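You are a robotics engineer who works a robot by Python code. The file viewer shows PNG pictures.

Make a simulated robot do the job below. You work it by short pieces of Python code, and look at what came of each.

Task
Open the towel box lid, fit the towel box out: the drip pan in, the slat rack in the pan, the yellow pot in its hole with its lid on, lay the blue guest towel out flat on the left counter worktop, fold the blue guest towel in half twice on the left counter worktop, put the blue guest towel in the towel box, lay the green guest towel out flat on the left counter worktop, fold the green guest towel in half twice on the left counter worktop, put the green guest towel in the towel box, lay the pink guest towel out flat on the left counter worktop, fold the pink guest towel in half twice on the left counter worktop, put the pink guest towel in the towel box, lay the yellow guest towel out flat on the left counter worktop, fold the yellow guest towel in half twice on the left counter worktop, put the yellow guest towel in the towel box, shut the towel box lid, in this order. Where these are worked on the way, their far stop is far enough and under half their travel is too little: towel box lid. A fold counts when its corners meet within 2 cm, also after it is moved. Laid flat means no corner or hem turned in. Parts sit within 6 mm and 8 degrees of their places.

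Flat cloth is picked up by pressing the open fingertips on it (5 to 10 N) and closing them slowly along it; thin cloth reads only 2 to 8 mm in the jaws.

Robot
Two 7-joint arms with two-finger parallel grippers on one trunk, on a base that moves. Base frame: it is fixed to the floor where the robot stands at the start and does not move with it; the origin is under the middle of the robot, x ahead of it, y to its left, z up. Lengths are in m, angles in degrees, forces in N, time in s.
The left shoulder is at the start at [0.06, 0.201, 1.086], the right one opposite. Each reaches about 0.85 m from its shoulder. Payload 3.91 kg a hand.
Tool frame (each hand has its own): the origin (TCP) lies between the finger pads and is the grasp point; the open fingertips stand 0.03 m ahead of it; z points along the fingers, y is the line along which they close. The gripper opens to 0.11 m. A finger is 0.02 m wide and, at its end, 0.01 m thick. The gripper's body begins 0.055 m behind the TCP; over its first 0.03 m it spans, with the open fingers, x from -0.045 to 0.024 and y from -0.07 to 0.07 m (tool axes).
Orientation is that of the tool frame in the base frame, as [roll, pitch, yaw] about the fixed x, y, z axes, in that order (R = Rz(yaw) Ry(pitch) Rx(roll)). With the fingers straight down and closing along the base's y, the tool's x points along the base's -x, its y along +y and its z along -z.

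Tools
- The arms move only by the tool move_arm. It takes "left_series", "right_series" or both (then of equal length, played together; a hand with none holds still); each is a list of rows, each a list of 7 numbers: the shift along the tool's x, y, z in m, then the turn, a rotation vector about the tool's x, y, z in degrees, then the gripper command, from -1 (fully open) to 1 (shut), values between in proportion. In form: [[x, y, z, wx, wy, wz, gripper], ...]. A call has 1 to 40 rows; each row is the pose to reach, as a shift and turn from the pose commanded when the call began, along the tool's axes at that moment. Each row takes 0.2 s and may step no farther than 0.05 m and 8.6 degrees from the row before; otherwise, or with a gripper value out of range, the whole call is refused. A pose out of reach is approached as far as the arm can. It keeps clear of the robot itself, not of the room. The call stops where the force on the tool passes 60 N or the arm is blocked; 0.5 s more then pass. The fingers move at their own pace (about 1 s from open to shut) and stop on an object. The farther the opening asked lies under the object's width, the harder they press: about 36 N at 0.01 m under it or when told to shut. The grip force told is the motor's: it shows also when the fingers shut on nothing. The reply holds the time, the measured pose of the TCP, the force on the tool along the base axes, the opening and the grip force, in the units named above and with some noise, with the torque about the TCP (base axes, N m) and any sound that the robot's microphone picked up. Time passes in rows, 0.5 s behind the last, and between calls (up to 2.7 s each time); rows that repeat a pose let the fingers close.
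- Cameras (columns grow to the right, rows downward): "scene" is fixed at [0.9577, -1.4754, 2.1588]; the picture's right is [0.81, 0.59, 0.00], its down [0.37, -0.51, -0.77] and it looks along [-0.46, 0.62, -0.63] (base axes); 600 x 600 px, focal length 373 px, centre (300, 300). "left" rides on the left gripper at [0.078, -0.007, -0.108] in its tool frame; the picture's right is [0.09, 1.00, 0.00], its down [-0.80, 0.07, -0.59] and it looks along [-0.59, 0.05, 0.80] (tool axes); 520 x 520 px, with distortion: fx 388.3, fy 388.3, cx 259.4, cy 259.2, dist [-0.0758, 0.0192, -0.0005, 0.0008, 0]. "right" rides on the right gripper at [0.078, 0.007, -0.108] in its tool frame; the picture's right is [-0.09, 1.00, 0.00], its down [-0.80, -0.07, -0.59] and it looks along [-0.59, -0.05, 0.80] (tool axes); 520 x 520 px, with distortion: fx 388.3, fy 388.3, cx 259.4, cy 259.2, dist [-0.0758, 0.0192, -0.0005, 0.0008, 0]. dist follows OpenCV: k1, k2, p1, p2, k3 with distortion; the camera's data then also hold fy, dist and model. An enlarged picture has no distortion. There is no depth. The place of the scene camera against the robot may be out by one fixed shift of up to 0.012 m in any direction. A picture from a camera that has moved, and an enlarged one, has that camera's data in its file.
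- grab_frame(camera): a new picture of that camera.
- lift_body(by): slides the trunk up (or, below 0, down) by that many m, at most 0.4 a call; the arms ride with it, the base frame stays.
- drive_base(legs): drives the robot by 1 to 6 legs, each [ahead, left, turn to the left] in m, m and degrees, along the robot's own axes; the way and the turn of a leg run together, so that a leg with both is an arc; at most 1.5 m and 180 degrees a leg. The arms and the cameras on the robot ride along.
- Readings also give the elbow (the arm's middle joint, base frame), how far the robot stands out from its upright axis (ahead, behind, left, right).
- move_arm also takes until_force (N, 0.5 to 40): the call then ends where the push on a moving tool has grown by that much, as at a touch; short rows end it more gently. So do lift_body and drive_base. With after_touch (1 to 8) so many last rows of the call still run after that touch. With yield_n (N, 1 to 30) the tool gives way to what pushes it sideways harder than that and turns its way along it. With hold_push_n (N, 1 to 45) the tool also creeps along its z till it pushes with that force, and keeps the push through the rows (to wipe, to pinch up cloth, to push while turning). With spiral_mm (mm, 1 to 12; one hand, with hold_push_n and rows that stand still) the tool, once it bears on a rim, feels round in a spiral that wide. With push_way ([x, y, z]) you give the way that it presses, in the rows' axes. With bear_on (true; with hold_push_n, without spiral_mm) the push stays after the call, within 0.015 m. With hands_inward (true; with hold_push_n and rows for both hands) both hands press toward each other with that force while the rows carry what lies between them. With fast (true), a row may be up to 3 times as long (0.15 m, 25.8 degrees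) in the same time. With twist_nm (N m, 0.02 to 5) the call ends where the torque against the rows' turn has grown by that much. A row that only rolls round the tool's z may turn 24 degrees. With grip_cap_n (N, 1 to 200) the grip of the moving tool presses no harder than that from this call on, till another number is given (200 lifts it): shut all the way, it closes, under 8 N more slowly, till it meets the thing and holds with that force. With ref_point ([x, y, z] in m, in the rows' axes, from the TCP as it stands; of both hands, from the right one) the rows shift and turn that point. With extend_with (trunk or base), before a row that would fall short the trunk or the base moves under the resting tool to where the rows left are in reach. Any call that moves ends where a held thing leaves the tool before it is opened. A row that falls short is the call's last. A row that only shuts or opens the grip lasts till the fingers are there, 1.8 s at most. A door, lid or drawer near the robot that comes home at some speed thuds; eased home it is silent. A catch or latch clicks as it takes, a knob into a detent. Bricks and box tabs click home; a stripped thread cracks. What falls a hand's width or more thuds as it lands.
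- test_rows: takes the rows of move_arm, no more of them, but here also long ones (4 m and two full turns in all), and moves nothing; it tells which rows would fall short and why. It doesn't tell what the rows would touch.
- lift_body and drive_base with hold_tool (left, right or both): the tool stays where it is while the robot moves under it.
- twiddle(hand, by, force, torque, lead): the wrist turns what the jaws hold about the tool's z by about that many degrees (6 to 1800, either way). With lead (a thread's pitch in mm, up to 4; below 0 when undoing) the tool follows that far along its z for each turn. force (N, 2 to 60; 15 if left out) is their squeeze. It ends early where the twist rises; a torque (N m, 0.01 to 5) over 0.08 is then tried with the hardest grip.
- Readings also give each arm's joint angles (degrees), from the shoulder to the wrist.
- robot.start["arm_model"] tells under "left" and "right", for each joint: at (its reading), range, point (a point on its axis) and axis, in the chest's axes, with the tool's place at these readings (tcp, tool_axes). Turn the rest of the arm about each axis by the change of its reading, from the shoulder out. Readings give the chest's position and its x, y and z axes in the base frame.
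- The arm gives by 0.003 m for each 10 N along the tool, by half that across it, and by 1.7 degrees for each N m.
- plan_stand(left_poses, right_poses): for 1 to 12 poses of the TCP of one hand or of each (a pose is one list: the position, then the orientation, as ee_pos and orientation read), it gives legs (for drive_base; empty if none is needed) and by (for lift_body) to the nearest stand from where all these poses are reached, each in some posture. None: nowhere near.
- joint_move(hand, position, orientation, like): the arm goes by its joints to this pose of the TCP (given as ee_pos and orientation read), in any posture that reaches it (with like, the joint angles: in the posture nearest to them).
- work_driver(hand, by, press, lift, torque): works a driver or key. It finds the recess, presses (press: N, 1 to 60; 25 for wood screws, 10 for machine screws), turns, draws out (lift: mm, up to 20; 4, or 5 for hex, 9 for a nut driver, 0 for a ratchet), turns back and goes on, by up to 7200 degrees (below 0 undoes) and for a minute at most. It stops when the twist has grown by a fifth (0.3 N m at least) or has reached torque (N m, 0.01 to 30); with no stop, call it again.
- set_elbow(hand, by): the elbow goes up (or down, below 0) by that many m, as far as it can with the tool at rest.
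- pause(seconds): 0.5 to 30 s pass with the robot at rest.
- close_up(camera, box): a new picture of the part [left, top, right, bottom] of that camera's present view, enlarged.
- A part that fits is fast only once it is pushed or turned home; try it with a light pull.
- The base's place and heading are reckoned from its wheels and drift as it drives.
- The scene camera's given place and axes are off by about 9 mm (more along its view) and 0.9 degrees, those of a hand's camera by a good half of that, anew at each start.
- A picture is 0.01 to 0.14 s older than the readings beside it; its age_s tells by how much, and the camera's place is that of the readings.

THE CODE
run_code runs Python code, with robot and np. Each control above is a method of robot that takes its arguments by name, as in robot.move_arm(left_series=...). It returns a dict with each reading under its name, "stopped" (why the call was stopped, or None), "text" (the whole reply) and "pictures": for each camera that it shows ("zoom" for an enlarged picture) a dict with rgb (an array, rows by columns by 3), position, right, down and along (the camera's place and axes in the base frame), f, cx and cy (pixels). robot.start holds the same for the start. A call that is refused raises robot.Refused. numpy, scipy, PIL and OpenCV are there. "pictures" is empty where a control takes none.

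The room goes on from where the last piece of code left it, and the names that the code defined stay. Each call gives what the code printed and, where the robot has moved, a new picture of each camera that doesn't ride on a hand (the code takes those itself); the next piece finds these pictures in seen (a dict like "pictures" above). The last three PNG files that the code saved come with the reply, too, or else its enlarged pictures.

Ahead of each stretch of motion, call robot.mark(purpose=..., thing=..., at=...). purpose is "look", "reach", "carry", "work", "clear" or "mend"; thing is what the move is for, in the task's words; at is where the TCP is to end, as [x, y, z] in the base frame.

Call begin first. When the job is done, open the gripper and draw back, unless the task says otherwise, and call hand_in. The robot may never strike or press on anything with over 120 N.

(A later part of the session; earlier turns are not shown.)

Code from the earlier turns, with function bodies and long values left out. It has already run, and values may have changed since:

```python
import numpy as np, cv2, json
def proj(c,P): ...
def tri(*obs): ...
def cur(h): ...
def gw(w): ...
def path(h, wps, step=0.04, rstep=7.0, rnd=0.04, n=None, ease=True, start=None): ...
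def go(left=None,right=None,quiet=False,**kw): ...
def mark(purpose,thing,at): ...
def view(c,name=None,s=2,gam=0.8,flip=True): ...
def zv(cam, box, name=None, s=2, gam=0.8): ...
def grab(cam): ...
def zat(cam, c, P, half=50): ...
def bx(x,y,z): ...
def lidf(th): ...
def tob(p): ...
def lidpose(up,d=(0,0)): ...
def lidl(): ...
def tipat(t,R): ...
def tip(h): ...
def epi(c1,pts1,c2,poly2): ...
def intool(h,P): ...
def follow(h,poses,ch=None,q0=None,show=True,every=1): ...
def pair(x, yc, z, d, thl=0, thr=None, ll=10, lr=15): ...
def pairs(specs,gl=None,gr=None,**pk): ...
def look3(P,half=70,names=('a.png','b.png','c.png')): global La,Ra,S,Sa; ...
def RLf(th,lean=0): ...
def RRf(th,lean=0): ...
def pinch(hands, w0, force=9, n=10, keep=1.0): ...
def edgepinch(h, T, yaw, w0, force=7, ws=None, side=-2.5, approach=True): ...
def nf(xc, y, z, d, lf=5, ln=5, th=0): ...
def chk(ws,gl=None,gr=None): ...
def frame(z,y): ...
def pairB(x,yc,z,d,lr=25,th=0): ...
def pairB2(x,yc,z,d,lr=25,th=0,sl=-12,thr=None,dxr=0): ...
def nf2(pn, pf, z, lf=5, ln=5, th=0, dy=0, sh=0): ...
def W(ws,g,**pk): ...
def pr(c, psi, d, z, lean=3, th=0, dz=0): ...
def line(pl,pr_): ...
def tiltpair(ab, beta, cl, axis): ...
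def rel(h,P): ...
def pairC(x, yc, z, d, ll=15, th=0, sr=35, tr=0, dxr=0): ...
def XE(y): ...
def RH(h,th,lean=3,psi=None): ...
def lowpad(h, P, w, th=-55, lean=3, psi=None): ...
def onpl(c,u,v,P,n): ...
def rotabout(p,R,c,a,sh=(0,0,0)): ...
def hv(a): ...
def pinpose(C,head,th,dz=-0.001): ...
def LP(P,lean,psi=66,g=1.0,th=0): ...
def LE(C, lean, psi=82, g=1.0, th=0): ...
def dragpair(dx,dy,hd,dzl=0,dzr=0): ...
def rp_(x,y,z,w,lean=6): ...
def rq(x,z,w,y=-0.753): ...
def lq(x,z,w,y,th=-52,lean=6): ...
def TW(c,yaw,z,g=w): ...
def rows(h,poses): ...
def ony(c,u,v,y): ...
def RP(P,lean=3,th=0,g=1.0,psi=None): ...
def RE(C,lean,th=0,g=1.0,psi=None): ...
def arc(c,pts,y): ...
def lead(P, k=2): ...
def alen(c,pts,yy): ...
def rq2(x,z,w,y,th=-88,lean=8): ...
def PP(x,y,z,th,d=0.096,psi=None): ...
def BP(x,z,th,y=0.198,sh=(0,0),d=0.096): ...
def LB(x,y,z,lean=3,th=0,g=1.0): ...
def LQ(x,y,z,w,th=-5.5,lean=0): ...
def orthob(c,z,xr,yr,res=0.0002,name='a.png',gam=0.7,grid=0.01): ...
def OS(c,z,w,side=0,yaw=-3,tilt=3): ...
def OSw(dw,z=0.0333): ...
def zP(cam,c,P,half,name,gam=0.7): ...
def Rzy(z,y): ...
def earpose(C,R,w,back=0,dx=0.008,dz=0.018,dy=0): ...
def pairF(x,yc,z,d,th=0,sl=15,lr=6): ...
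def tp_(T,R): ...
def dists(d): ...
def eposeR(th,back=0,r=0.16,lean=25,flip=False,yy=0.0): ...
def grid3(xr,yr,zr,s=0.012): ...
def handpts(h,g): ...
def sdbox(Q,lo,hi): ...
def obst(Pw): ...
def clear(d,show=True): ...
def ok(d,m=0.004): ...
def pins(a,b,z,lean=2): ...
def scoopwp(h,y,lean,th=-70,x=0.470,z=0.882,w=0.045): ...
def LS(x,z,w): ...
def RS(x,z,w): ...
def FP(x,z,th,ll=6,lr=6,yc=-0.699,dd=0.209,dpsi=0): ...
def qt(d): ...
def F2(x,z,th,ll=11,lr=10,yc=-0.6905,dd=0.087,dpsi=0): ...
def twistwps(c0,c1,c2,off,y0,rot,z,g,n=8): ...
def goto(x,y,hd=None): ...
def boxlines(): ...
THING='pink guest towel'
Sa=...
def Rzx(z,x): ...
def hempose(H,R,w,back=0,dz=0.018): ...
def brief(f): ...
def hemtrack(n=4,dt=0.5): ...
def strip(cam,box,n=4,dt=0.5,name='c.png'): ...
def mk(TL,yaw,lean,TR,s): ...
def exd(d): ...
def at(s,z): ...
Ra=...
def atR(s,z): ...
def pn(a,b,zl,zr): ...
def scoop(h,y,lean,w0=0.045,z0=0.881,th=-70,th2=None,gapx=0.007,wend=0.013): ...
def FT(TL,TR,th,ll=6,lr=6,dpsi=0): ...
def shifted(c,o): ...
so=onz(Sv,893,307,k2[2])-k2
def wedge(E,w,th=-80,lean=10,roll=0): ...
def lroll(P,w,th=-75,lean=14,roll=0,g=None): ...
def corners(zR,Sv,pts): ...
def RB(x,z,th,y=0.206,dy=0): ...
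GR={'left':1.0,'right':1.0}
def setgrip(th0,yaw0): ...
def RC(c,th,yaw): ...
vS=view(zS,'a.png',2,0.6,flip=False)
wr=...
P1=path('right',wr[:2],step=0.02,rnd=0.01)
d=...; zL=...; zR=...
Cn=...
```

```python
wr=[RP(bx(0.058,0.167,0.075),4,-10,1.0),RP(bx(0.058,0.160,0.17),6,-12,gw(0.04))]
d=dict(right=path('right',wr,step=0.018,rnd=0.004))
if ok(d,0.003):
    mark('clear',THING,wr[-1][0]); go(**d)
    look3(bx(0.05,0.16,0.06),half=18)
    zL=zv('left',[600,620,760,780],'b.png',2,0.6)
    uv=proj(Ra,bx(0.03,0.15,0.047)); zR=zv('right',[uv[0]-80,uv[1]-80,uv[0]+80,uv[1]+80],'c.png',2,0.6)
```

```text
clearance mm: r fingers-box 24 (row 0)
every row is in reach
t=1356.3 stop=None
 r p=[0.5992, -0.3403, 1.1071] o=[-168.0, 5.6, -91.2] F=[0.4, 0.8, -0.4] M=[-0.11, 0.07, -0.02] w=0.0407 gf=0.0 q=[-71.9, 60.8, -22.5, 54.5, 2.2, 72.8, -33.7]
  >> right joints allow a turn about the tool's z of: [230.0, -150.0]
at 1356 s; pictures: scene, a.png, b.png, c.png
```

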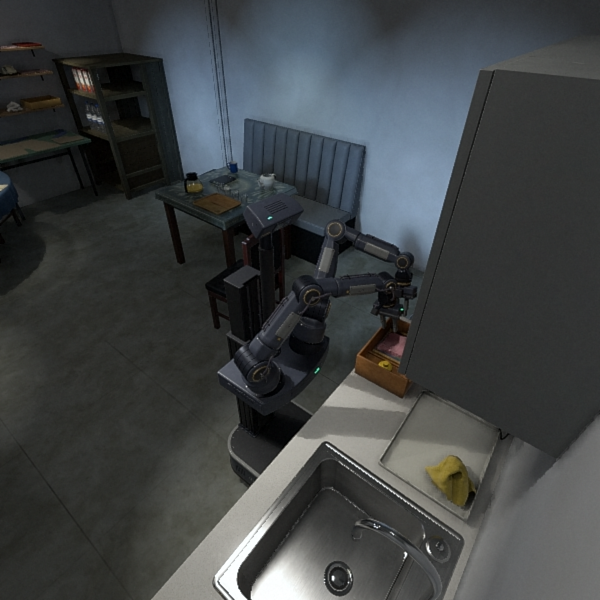

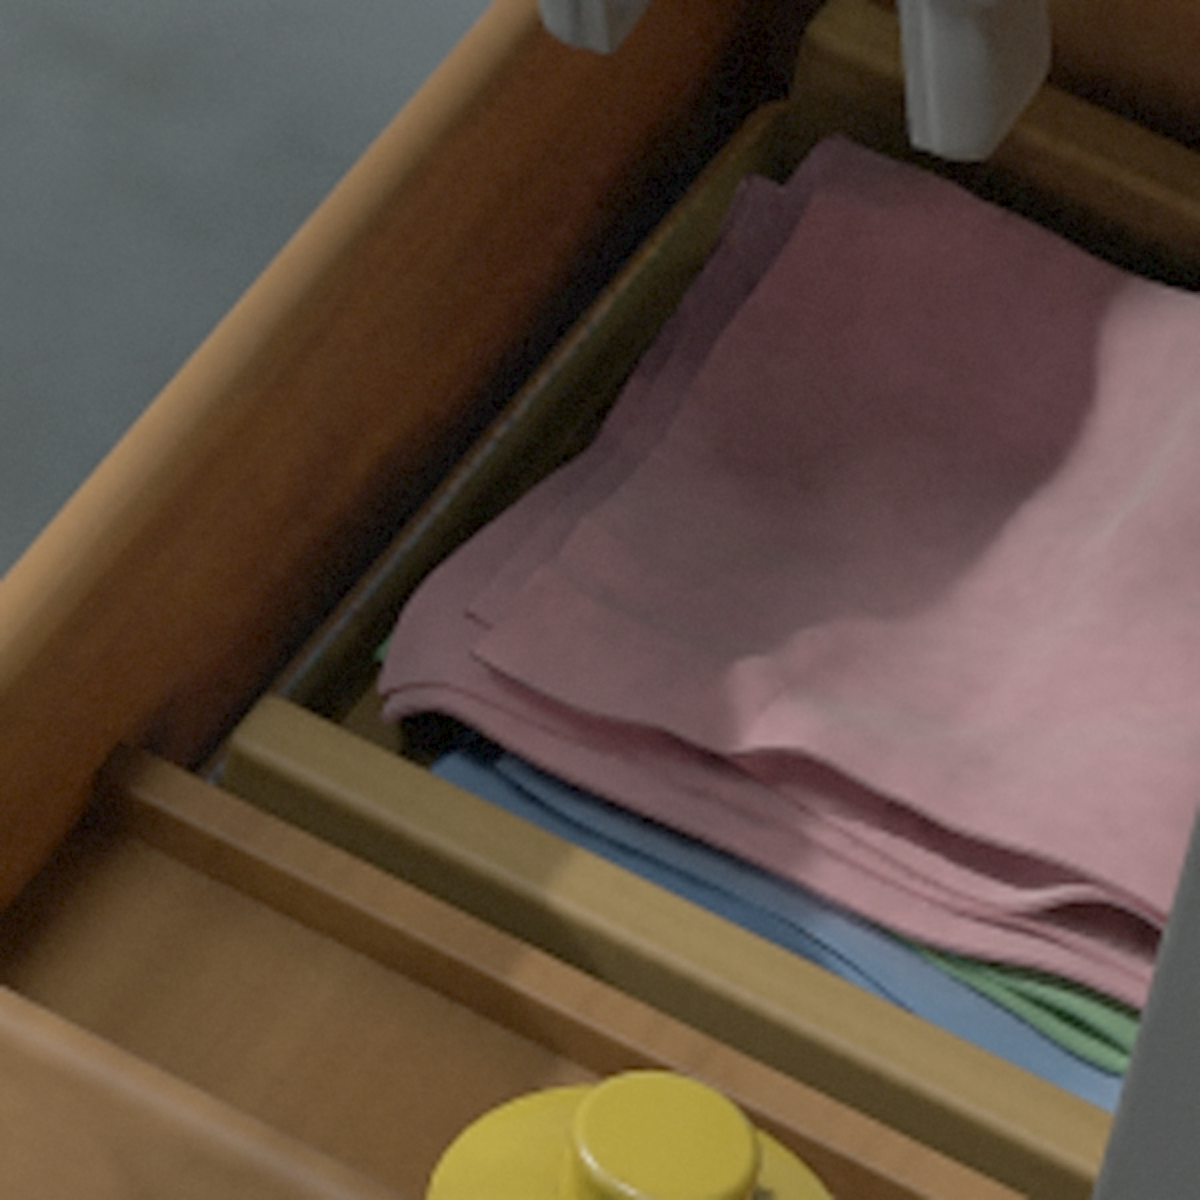

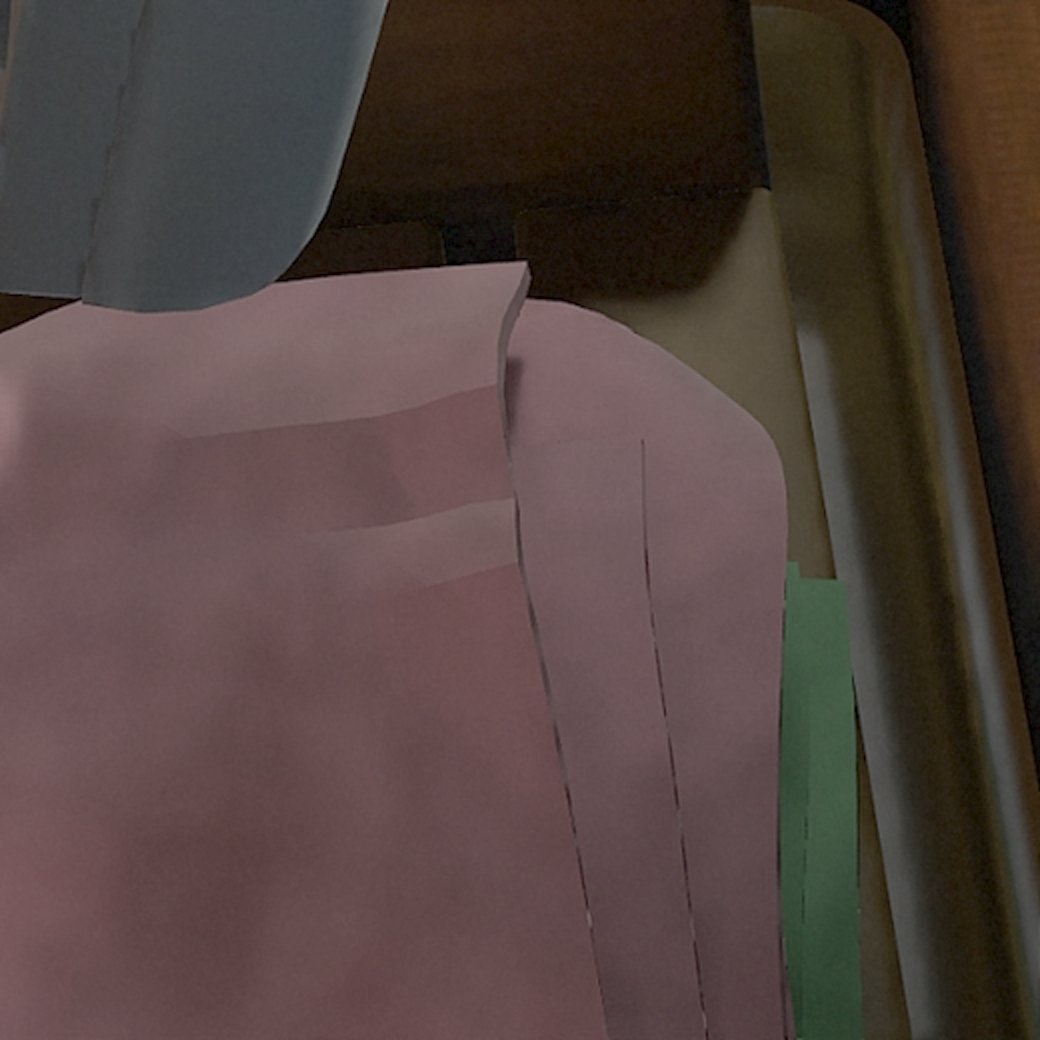

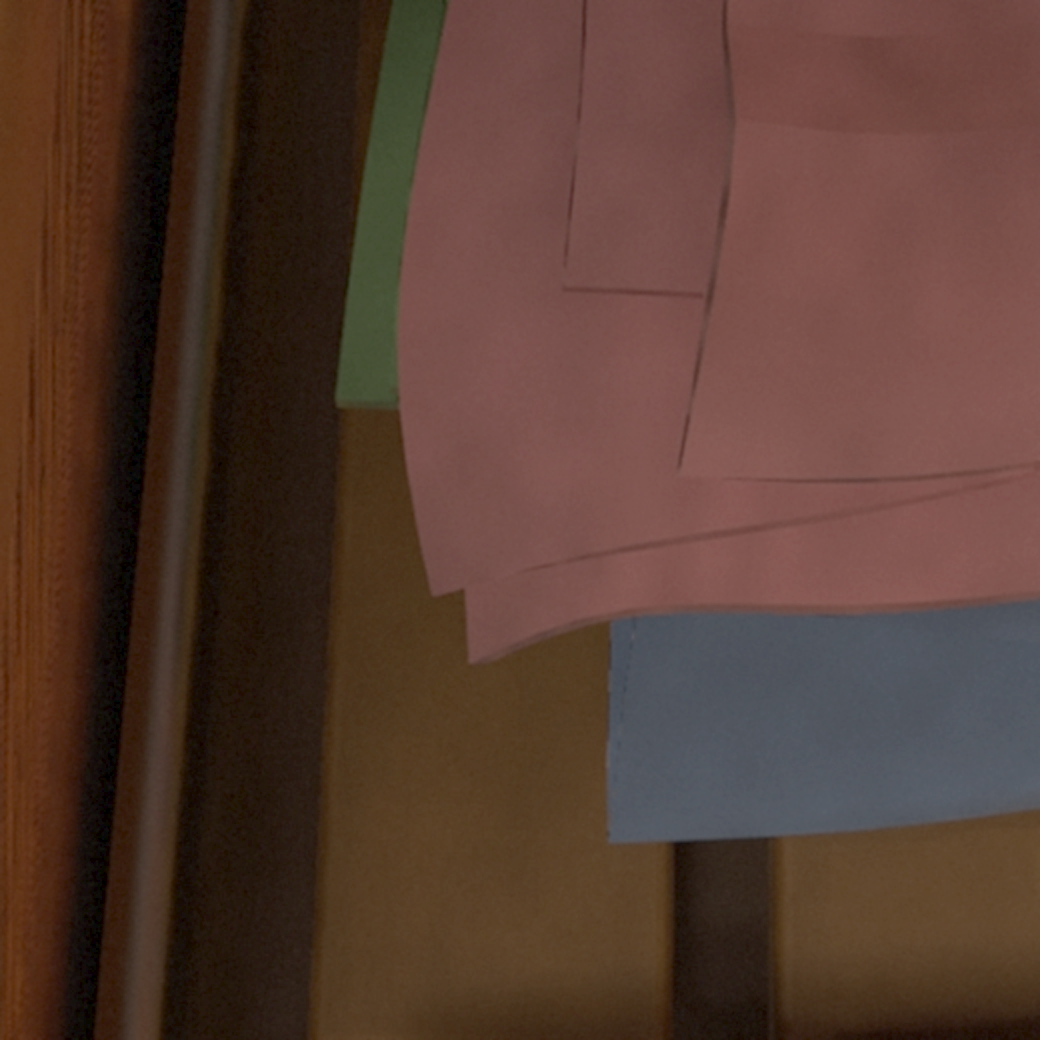

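```python
Cn=corners(zR,Sa,(('bot',(470,663),(383,720)),('2nd',(432,596),(381,694)),('3rd',(565,288),(465,614)),('top',(680,470),(470,651))))
for k in Cn: print(k,tob(Cn[k]))
for k,l,r in (('3rd',(643,439),(565,288)),('top',(528,263),(680,470))): 
    a=tri((zL,*l),(zR,*r)); print(k,tob(a[0]),a[1])
a=tri((zL,846,580),(zR,336,405));print('green',tob(a[0]),a[1], tob(tri((shifted(Sa,so),375,658),(zR,336,405))[0]))
print(zR['position'],tob(zR['position']),tob(zL['position']),tob(Sa['position']))
```

```text
bot (array([ 0.5722, -0.3517,  0.9445]), [0.004, 0.004])
2nd (array([ 0.5702, -0.3488,  0.9459]), [0.004, 0.004])
3rd (array([ 0.5762, -0.3384,  0.9573]), [0.0043, 0.0043])
top (array([ 0.5815, -0.3492,  0.9625]), [0.0042, 0.0042])
bot 2nd [ 2.  -2.9 -1.4] 3.8
bot 3rd [ -4.  -13.3 -12.8] 18.9
bot top [ -9.3  -2.5 -18. ] 20.4
2nd 3rd [ -6.  -10.4 -11.3] 16.5
2nd top [-11.3   0.4 -16.5] 20.0
3rd top [-5.3 10.8 -5.2] 13.1
bot [0.0238 0.1443 0.0371]
2nd [0.0217 0.1472 0.0385]
3rd [0.0275 0.1577 0.0499]
top [0.033  0.147  0.0551]
3rd [0.0306 0.1585 0.055 ] [0.0002, 0.0002]
top [0.0359 0.148  0.0599] [0.0002, 0.0002]
green [0.0196 0.1584 0.0401] [0.0003, 0.0003] [0.0162 0.1585 0.0326]
[ 0.5659 -0.4251  1.2098] [0.0188 0.0708 0.3024] [0.0306 0.3608 0.294 ] [ 0.4298 -0.9655  1.2442]
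at 1356 s; pictures: none, as the robot has not moved
```

```python
import inspect
THING='yellow guest towel'
S=grab('scene'); 
from PIL import Image
Image.fromarray(S['rgb']).resize((1000,1000),Image.LANCZOS).save('a.png')
z1=zat('scene',S,np.array([1.04,-0.70,0.95]),45); V1=view(z1,'b.png',2,0.8,flip=False)
z2=zat('scene',S,bx(0.08,0.2,0.05),45); V2=view(z2,'c.png',2,0.8,flip=False)
print(V1.keys(), V1['rgb'].shape if 'rgb' in V1 else None)
print(cur('left'),cur('right'),GR)
```

```text
dict_keys(['position', 'right', 'down', 'along', 'f', 'cx', 'cy', 'age_s', 'rgb', 'cam', 'flip', 'nom', 'fy']) (1200, 1200, 3)
(array([ 0.6061, -0.2402,  1.1208]), array([[ 0.0954,  0.9677,  0.2332],
       [ 0.9588, -0.0264, -0.2828],
       [-0.2675,  0.2505, -0.9304]])) (array([ 0.6004, -0.3395,  1.1066]), array([[-0.0173, -0.9774,  0.2107],
       [-0.9946,  0.0384,  0.0963],
       [-0.1022, -0.2079, -0.9728]])) {'left': 0.5454545454545454, 'right': 0.2727272727272728}
at 1356 s; pictures: a.png, b.png, c.png
```

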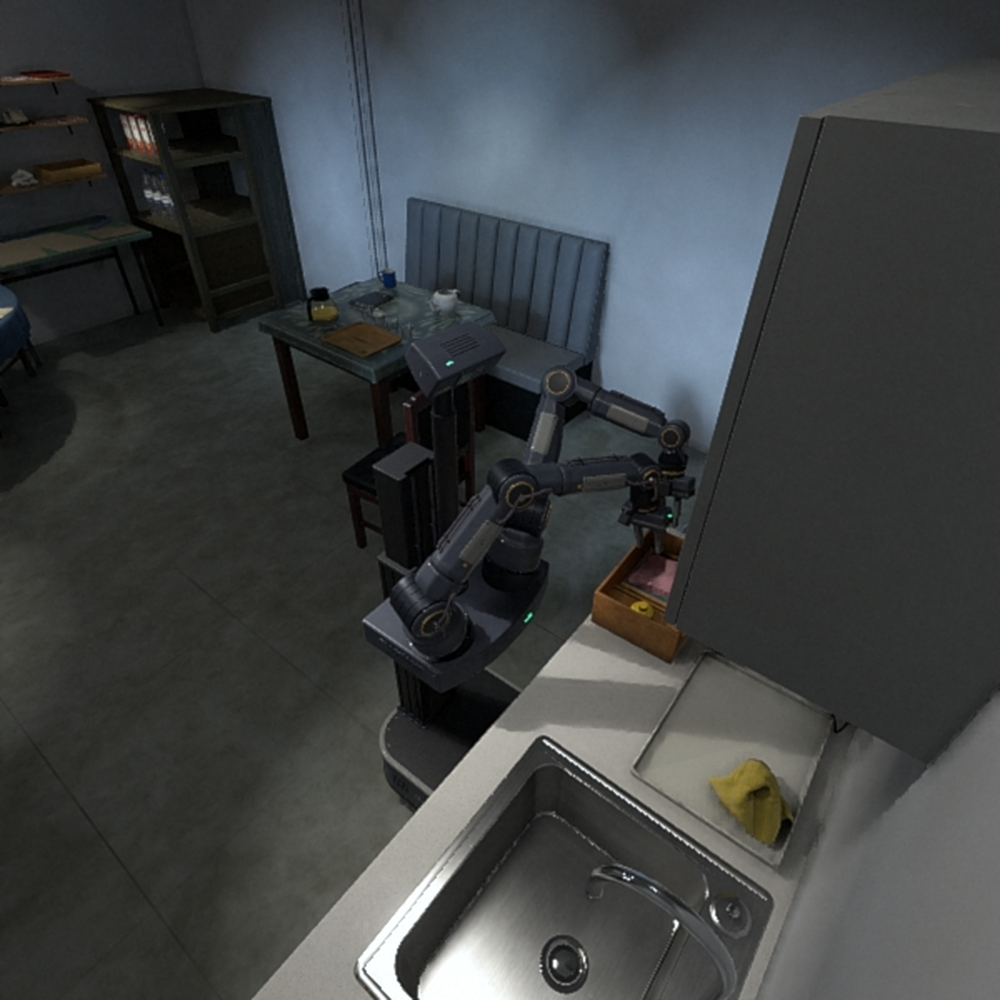

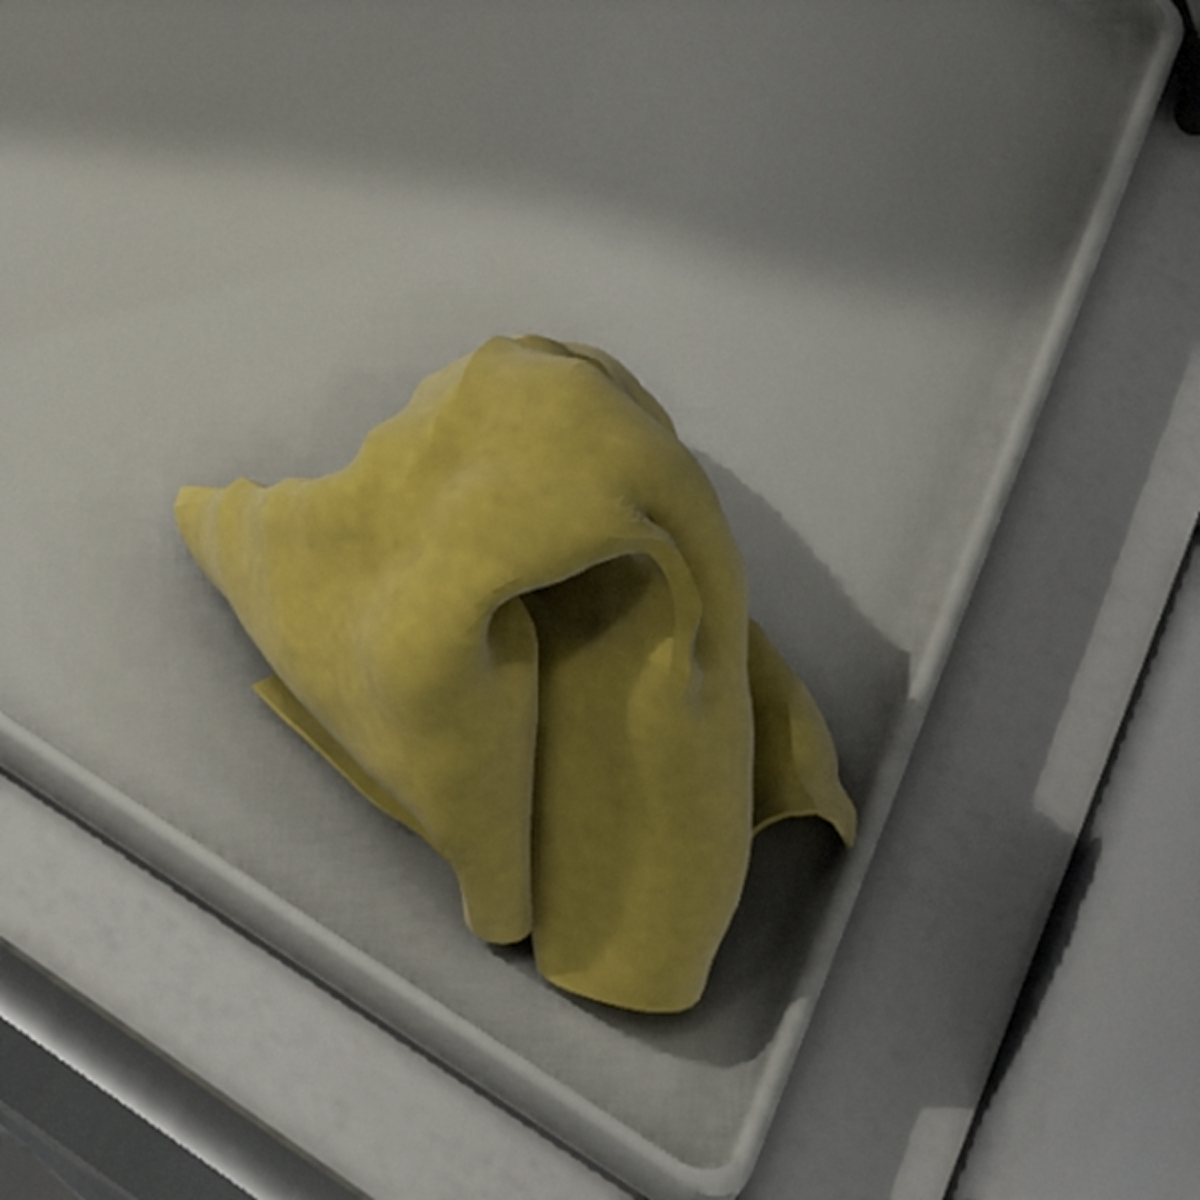

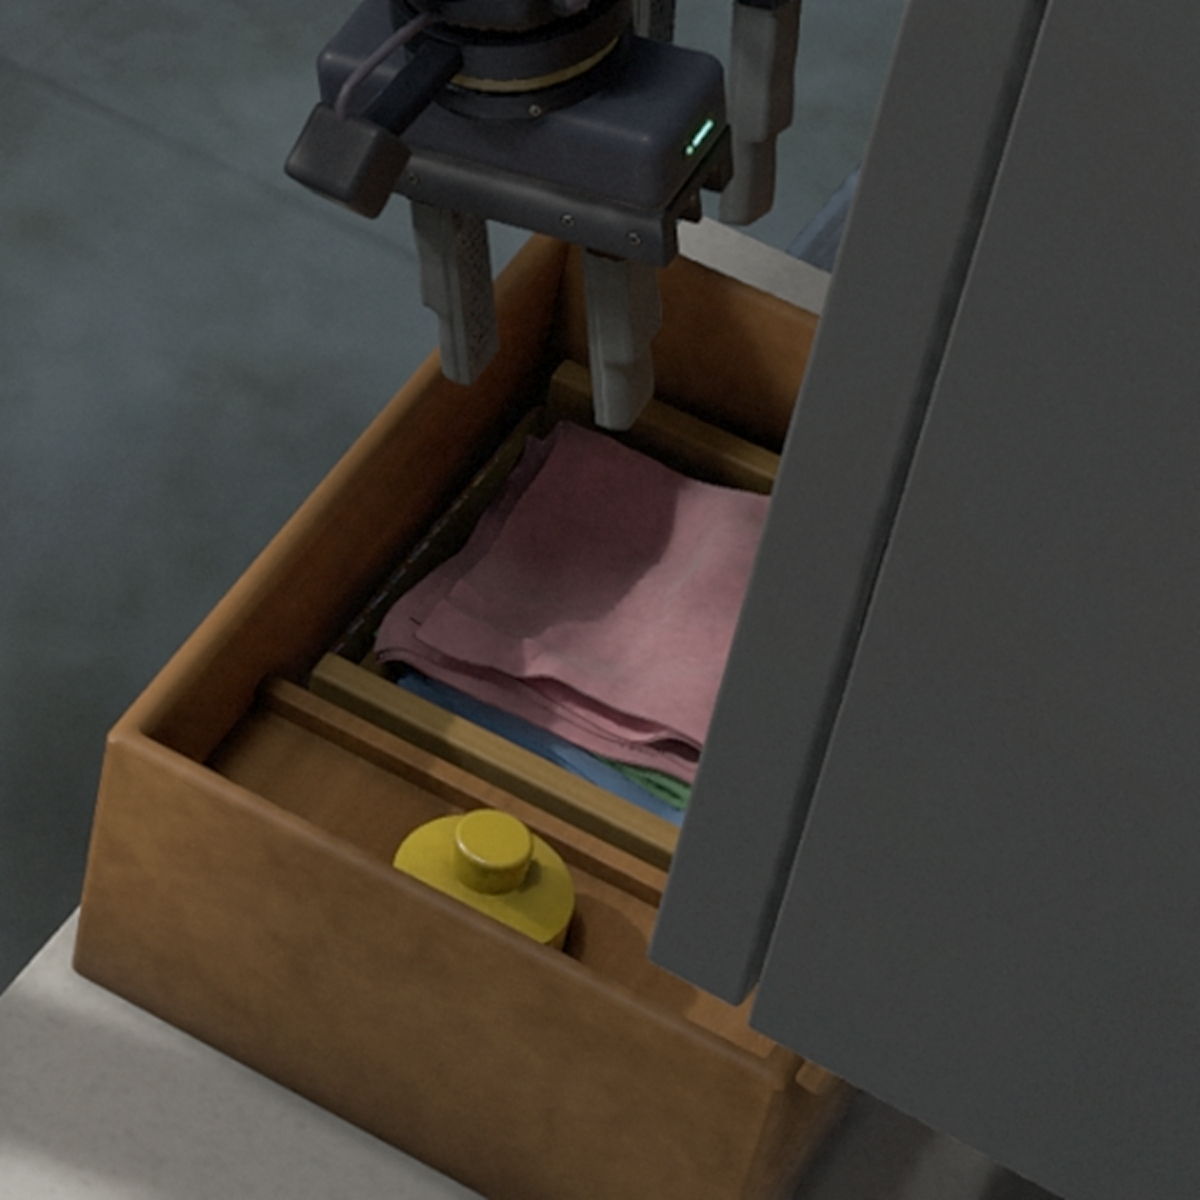

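```python
r=look3(bx(0.035,0.152,0.048),24)
print(type(r))
if isinstance(r,(tuple,list)): print(len(r))
Vs=r
```

```text
<class 'NoneType'>
at 1356 s; pictures: a.png, b.png, c.png
```

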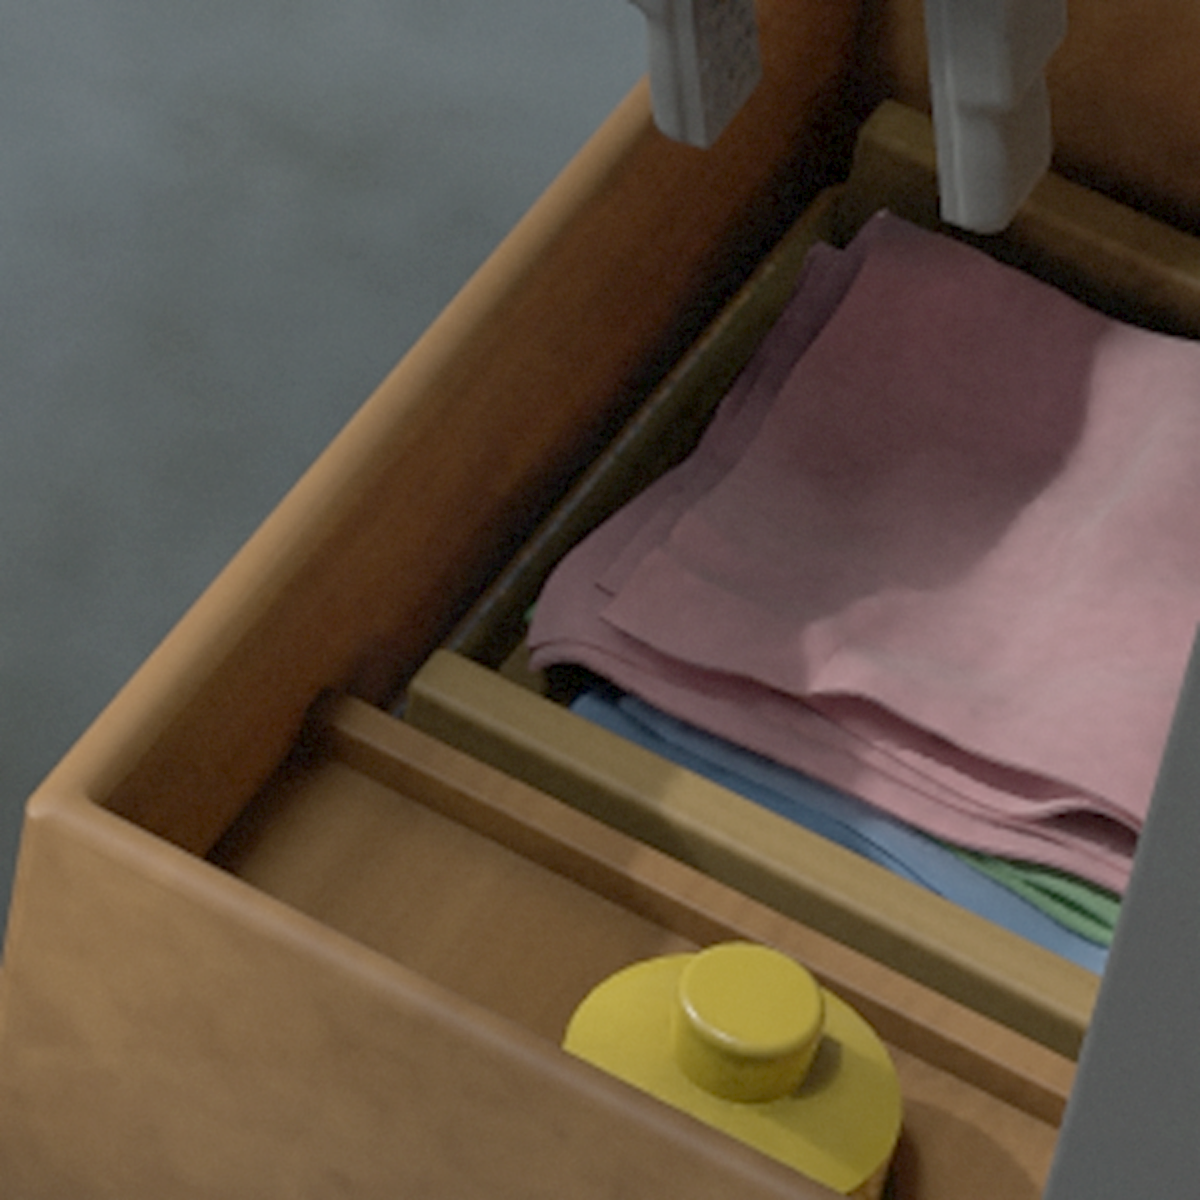

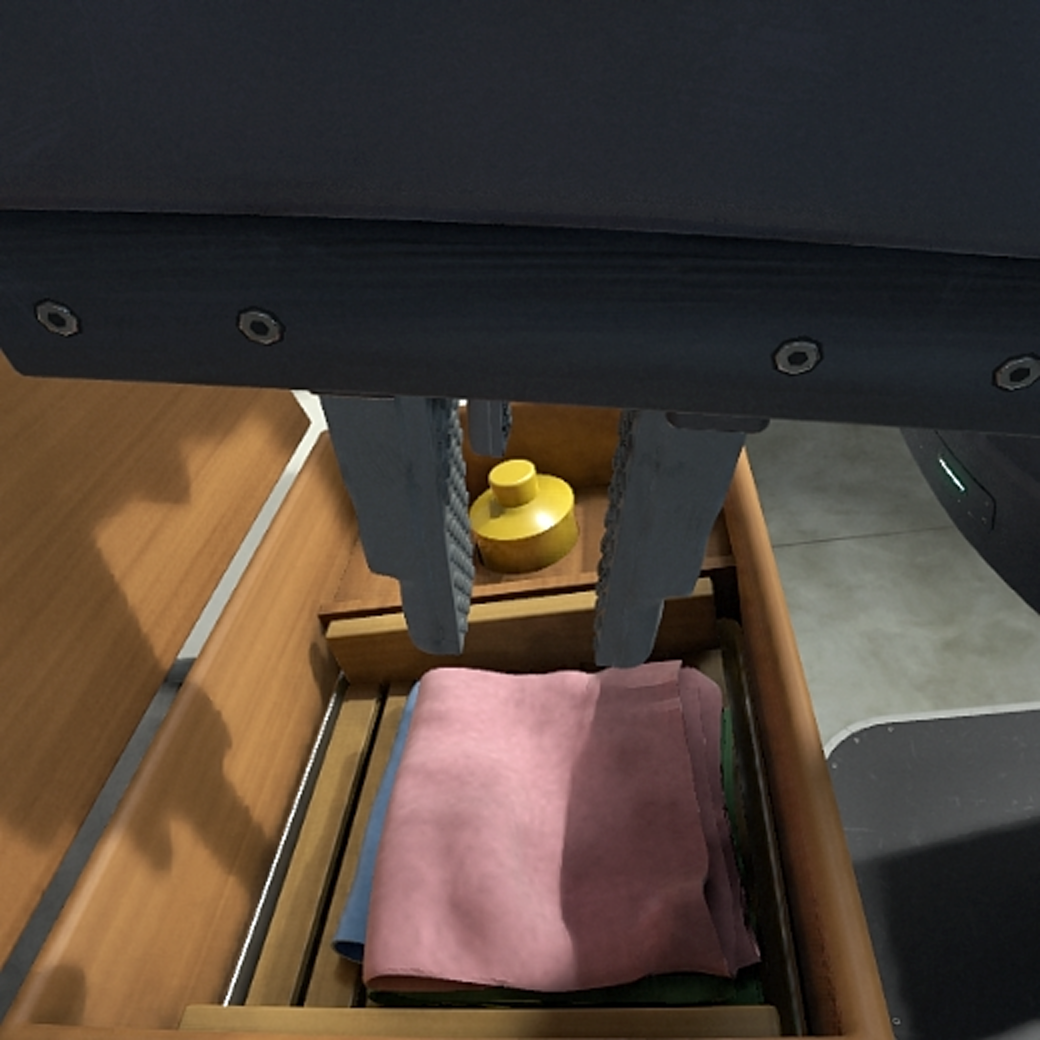

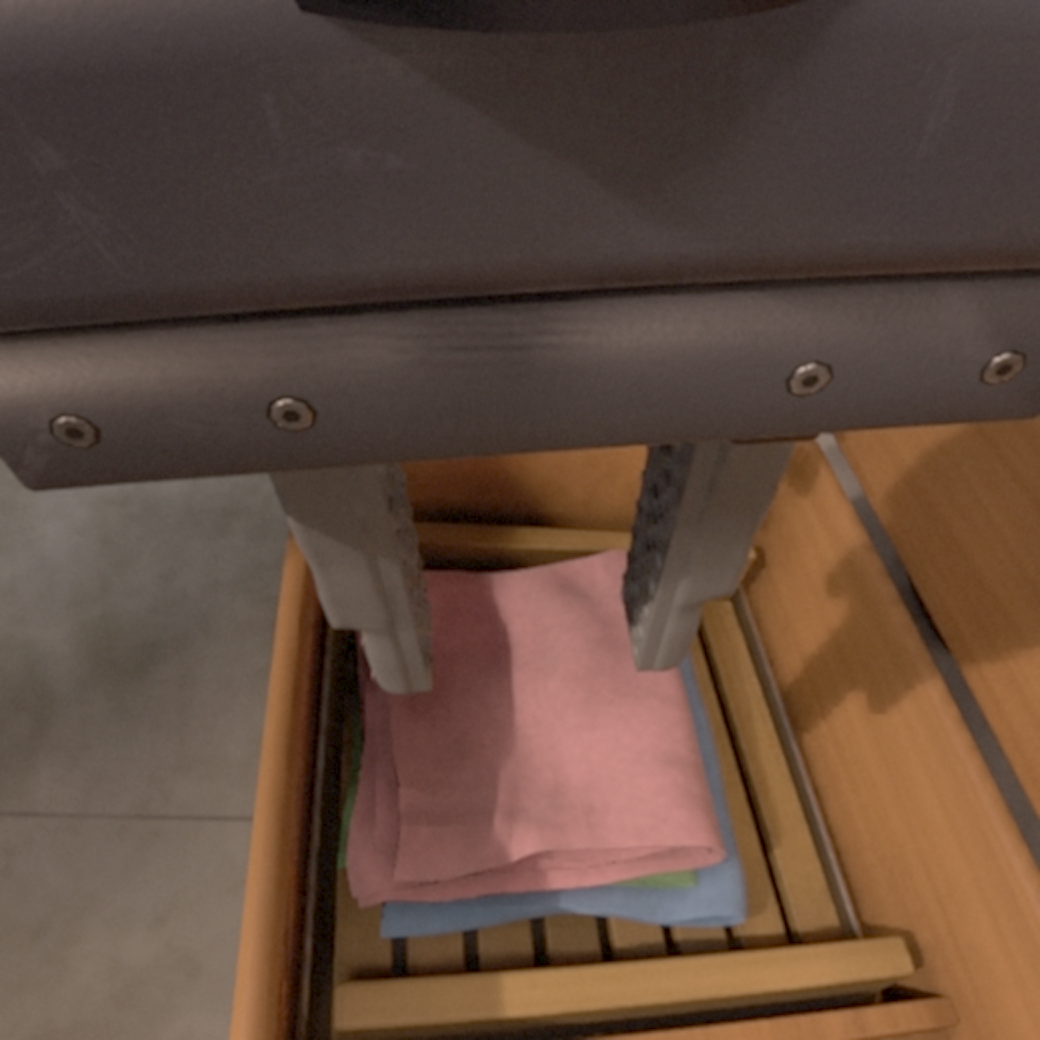

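```python
mark('mend','pink guest towel',bx(0.060,0.165,0.0825))
w1=[RP(bx(0.070,0.165,0.11),5,-11,1.0),RP(bx(0.073,0.165,0.072),4,-10,1.0),RP(bx(0.072,0.165,0.0528),4,-10,1.0)]
P1=path('right',w1,step=0.016,rnd=0.01)
d=dict(right=P1); print(len(P1),ok(d),exd(d) if False else '')
r=go(right=P1)
P2=path('right',[RP(bx(0.061,0.165,0.0525),4,-10,1.0)],step=0.003)
r=go(right=P2)
print(tob(tip('right')))
look3(bx(0.035,0.152,0.048),24)
```

```text
clearance mm: r body-box 15 (row 8), r fingers-box 17 (row 8)
every row is in reach
9 True 
t=1358.4 stop=None
 r p=[0.6147, -0.3343, 0.9896] o=[-169.8, 4.1, -91.3] F=[0.3, 0.6, 0.1] M=[-0.08, 0.07, -0.01] w=0.0000 gf=27.8 q=[-68.3, 69.8, -20.0, 59.1, 2.4, 60.8, -33.8]
  >> right joints allow a turn about the tool's z of: [230.0, -160.0]
t=1359.6 stop=None
 r p=[0.6038, -0.3346, 0.9892] o=[-169.8, 4.1, -91.3] F=[0.3, 0.4, -0.5] M=[-0.06, 0.05, -0.02] w=0.0000 gf=28.0 q=[-69.5, 68.9, -20.0, 61.3, 2.3, 59.8, -32.9]
  >> right joints allow a turn about the tool's z of: [230.0, -160.0]
[0.0604 0.1641 0.0523]
at 1360 s; pictures: scene, a.png, b.png, c.png
```

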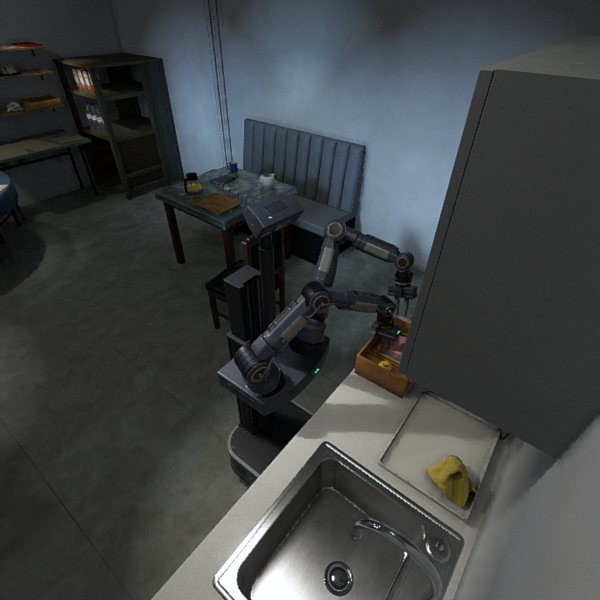

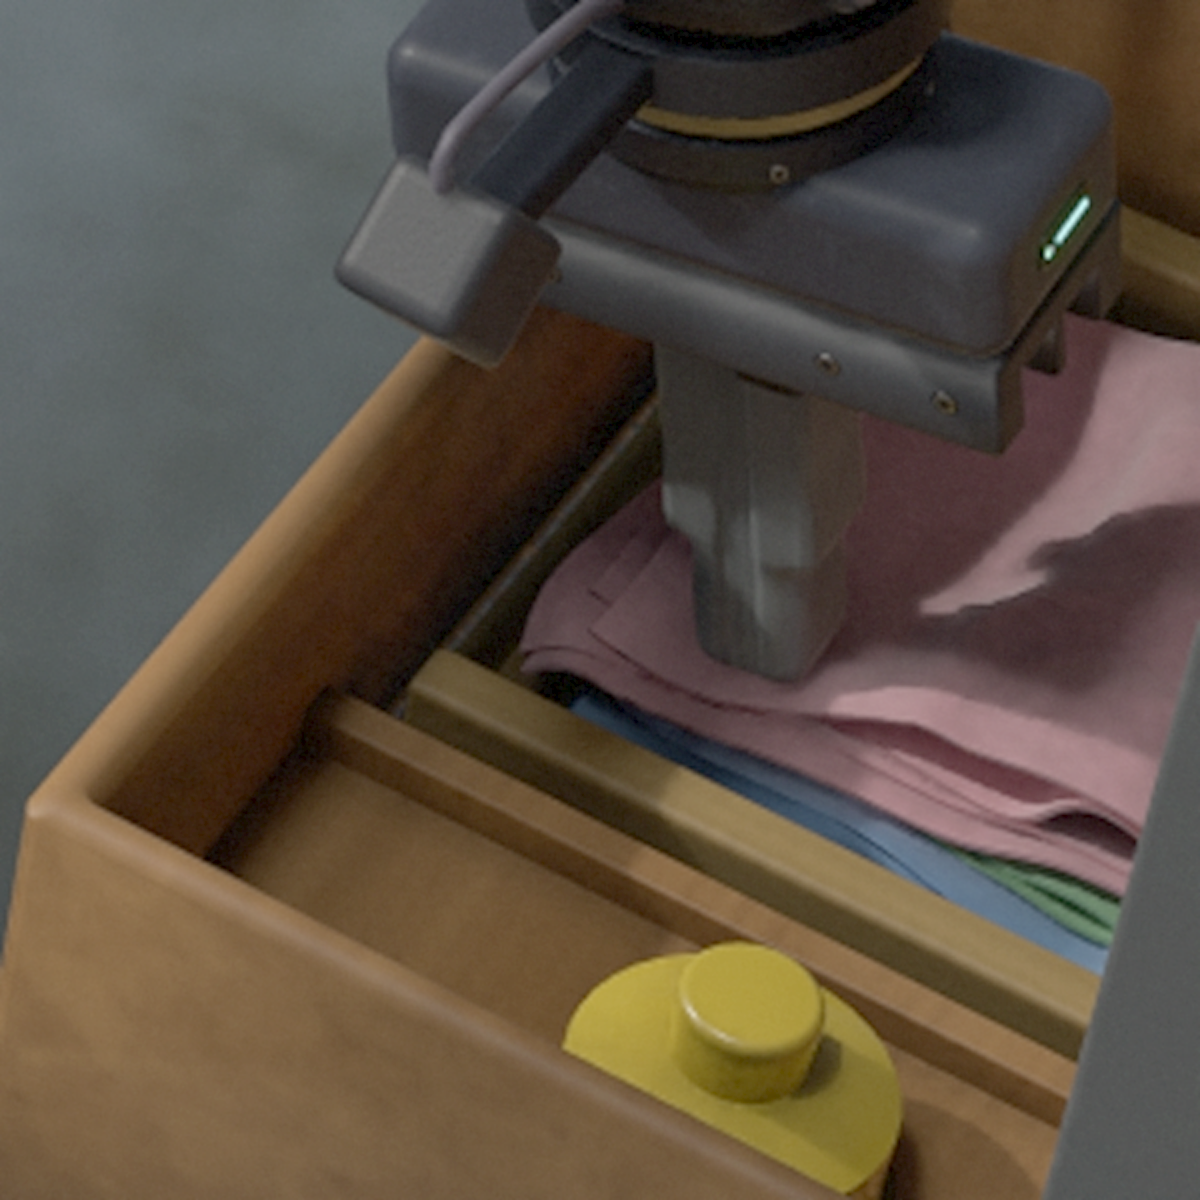

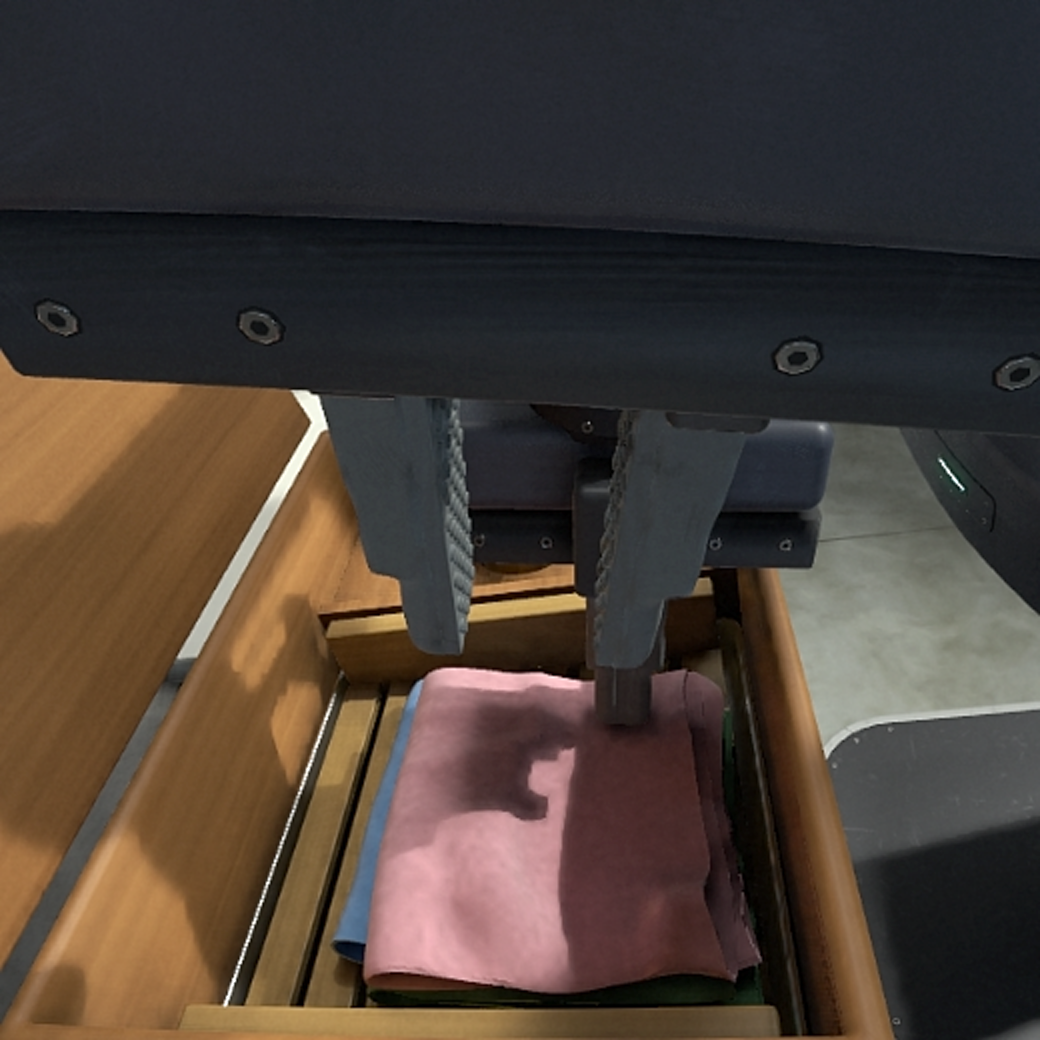

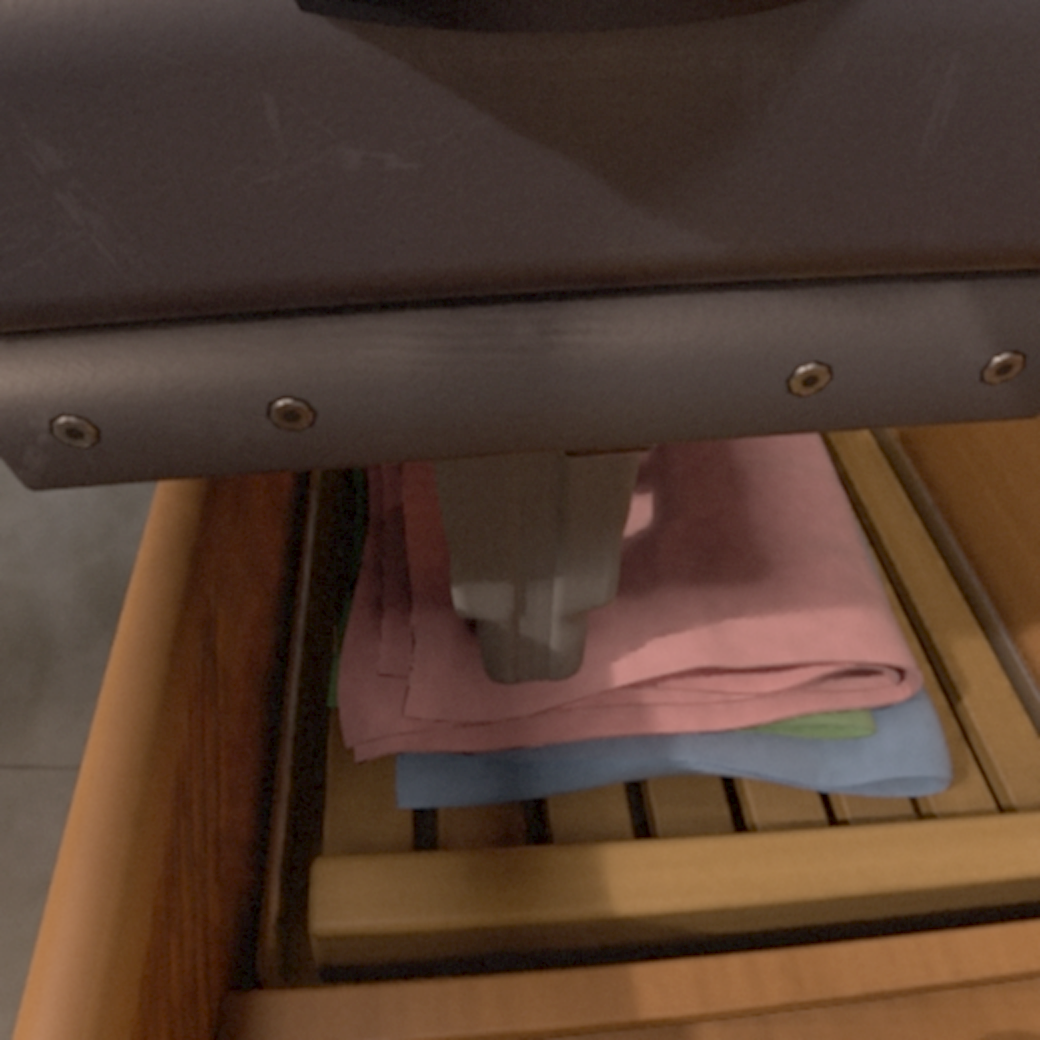

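```python
zR=zv('right',(300,620,480,800),'b.png',2,0.7)
zL=zv('left',(640,620,780,760),'c.png',2,0.7)
Sv=view(zat('scene',S,bx(0.03,0.15,0.047),9),'a.png',2,0.6,flip=False)
```

```text
at 1360 s; pictures: b.png, c.png, a.png
```

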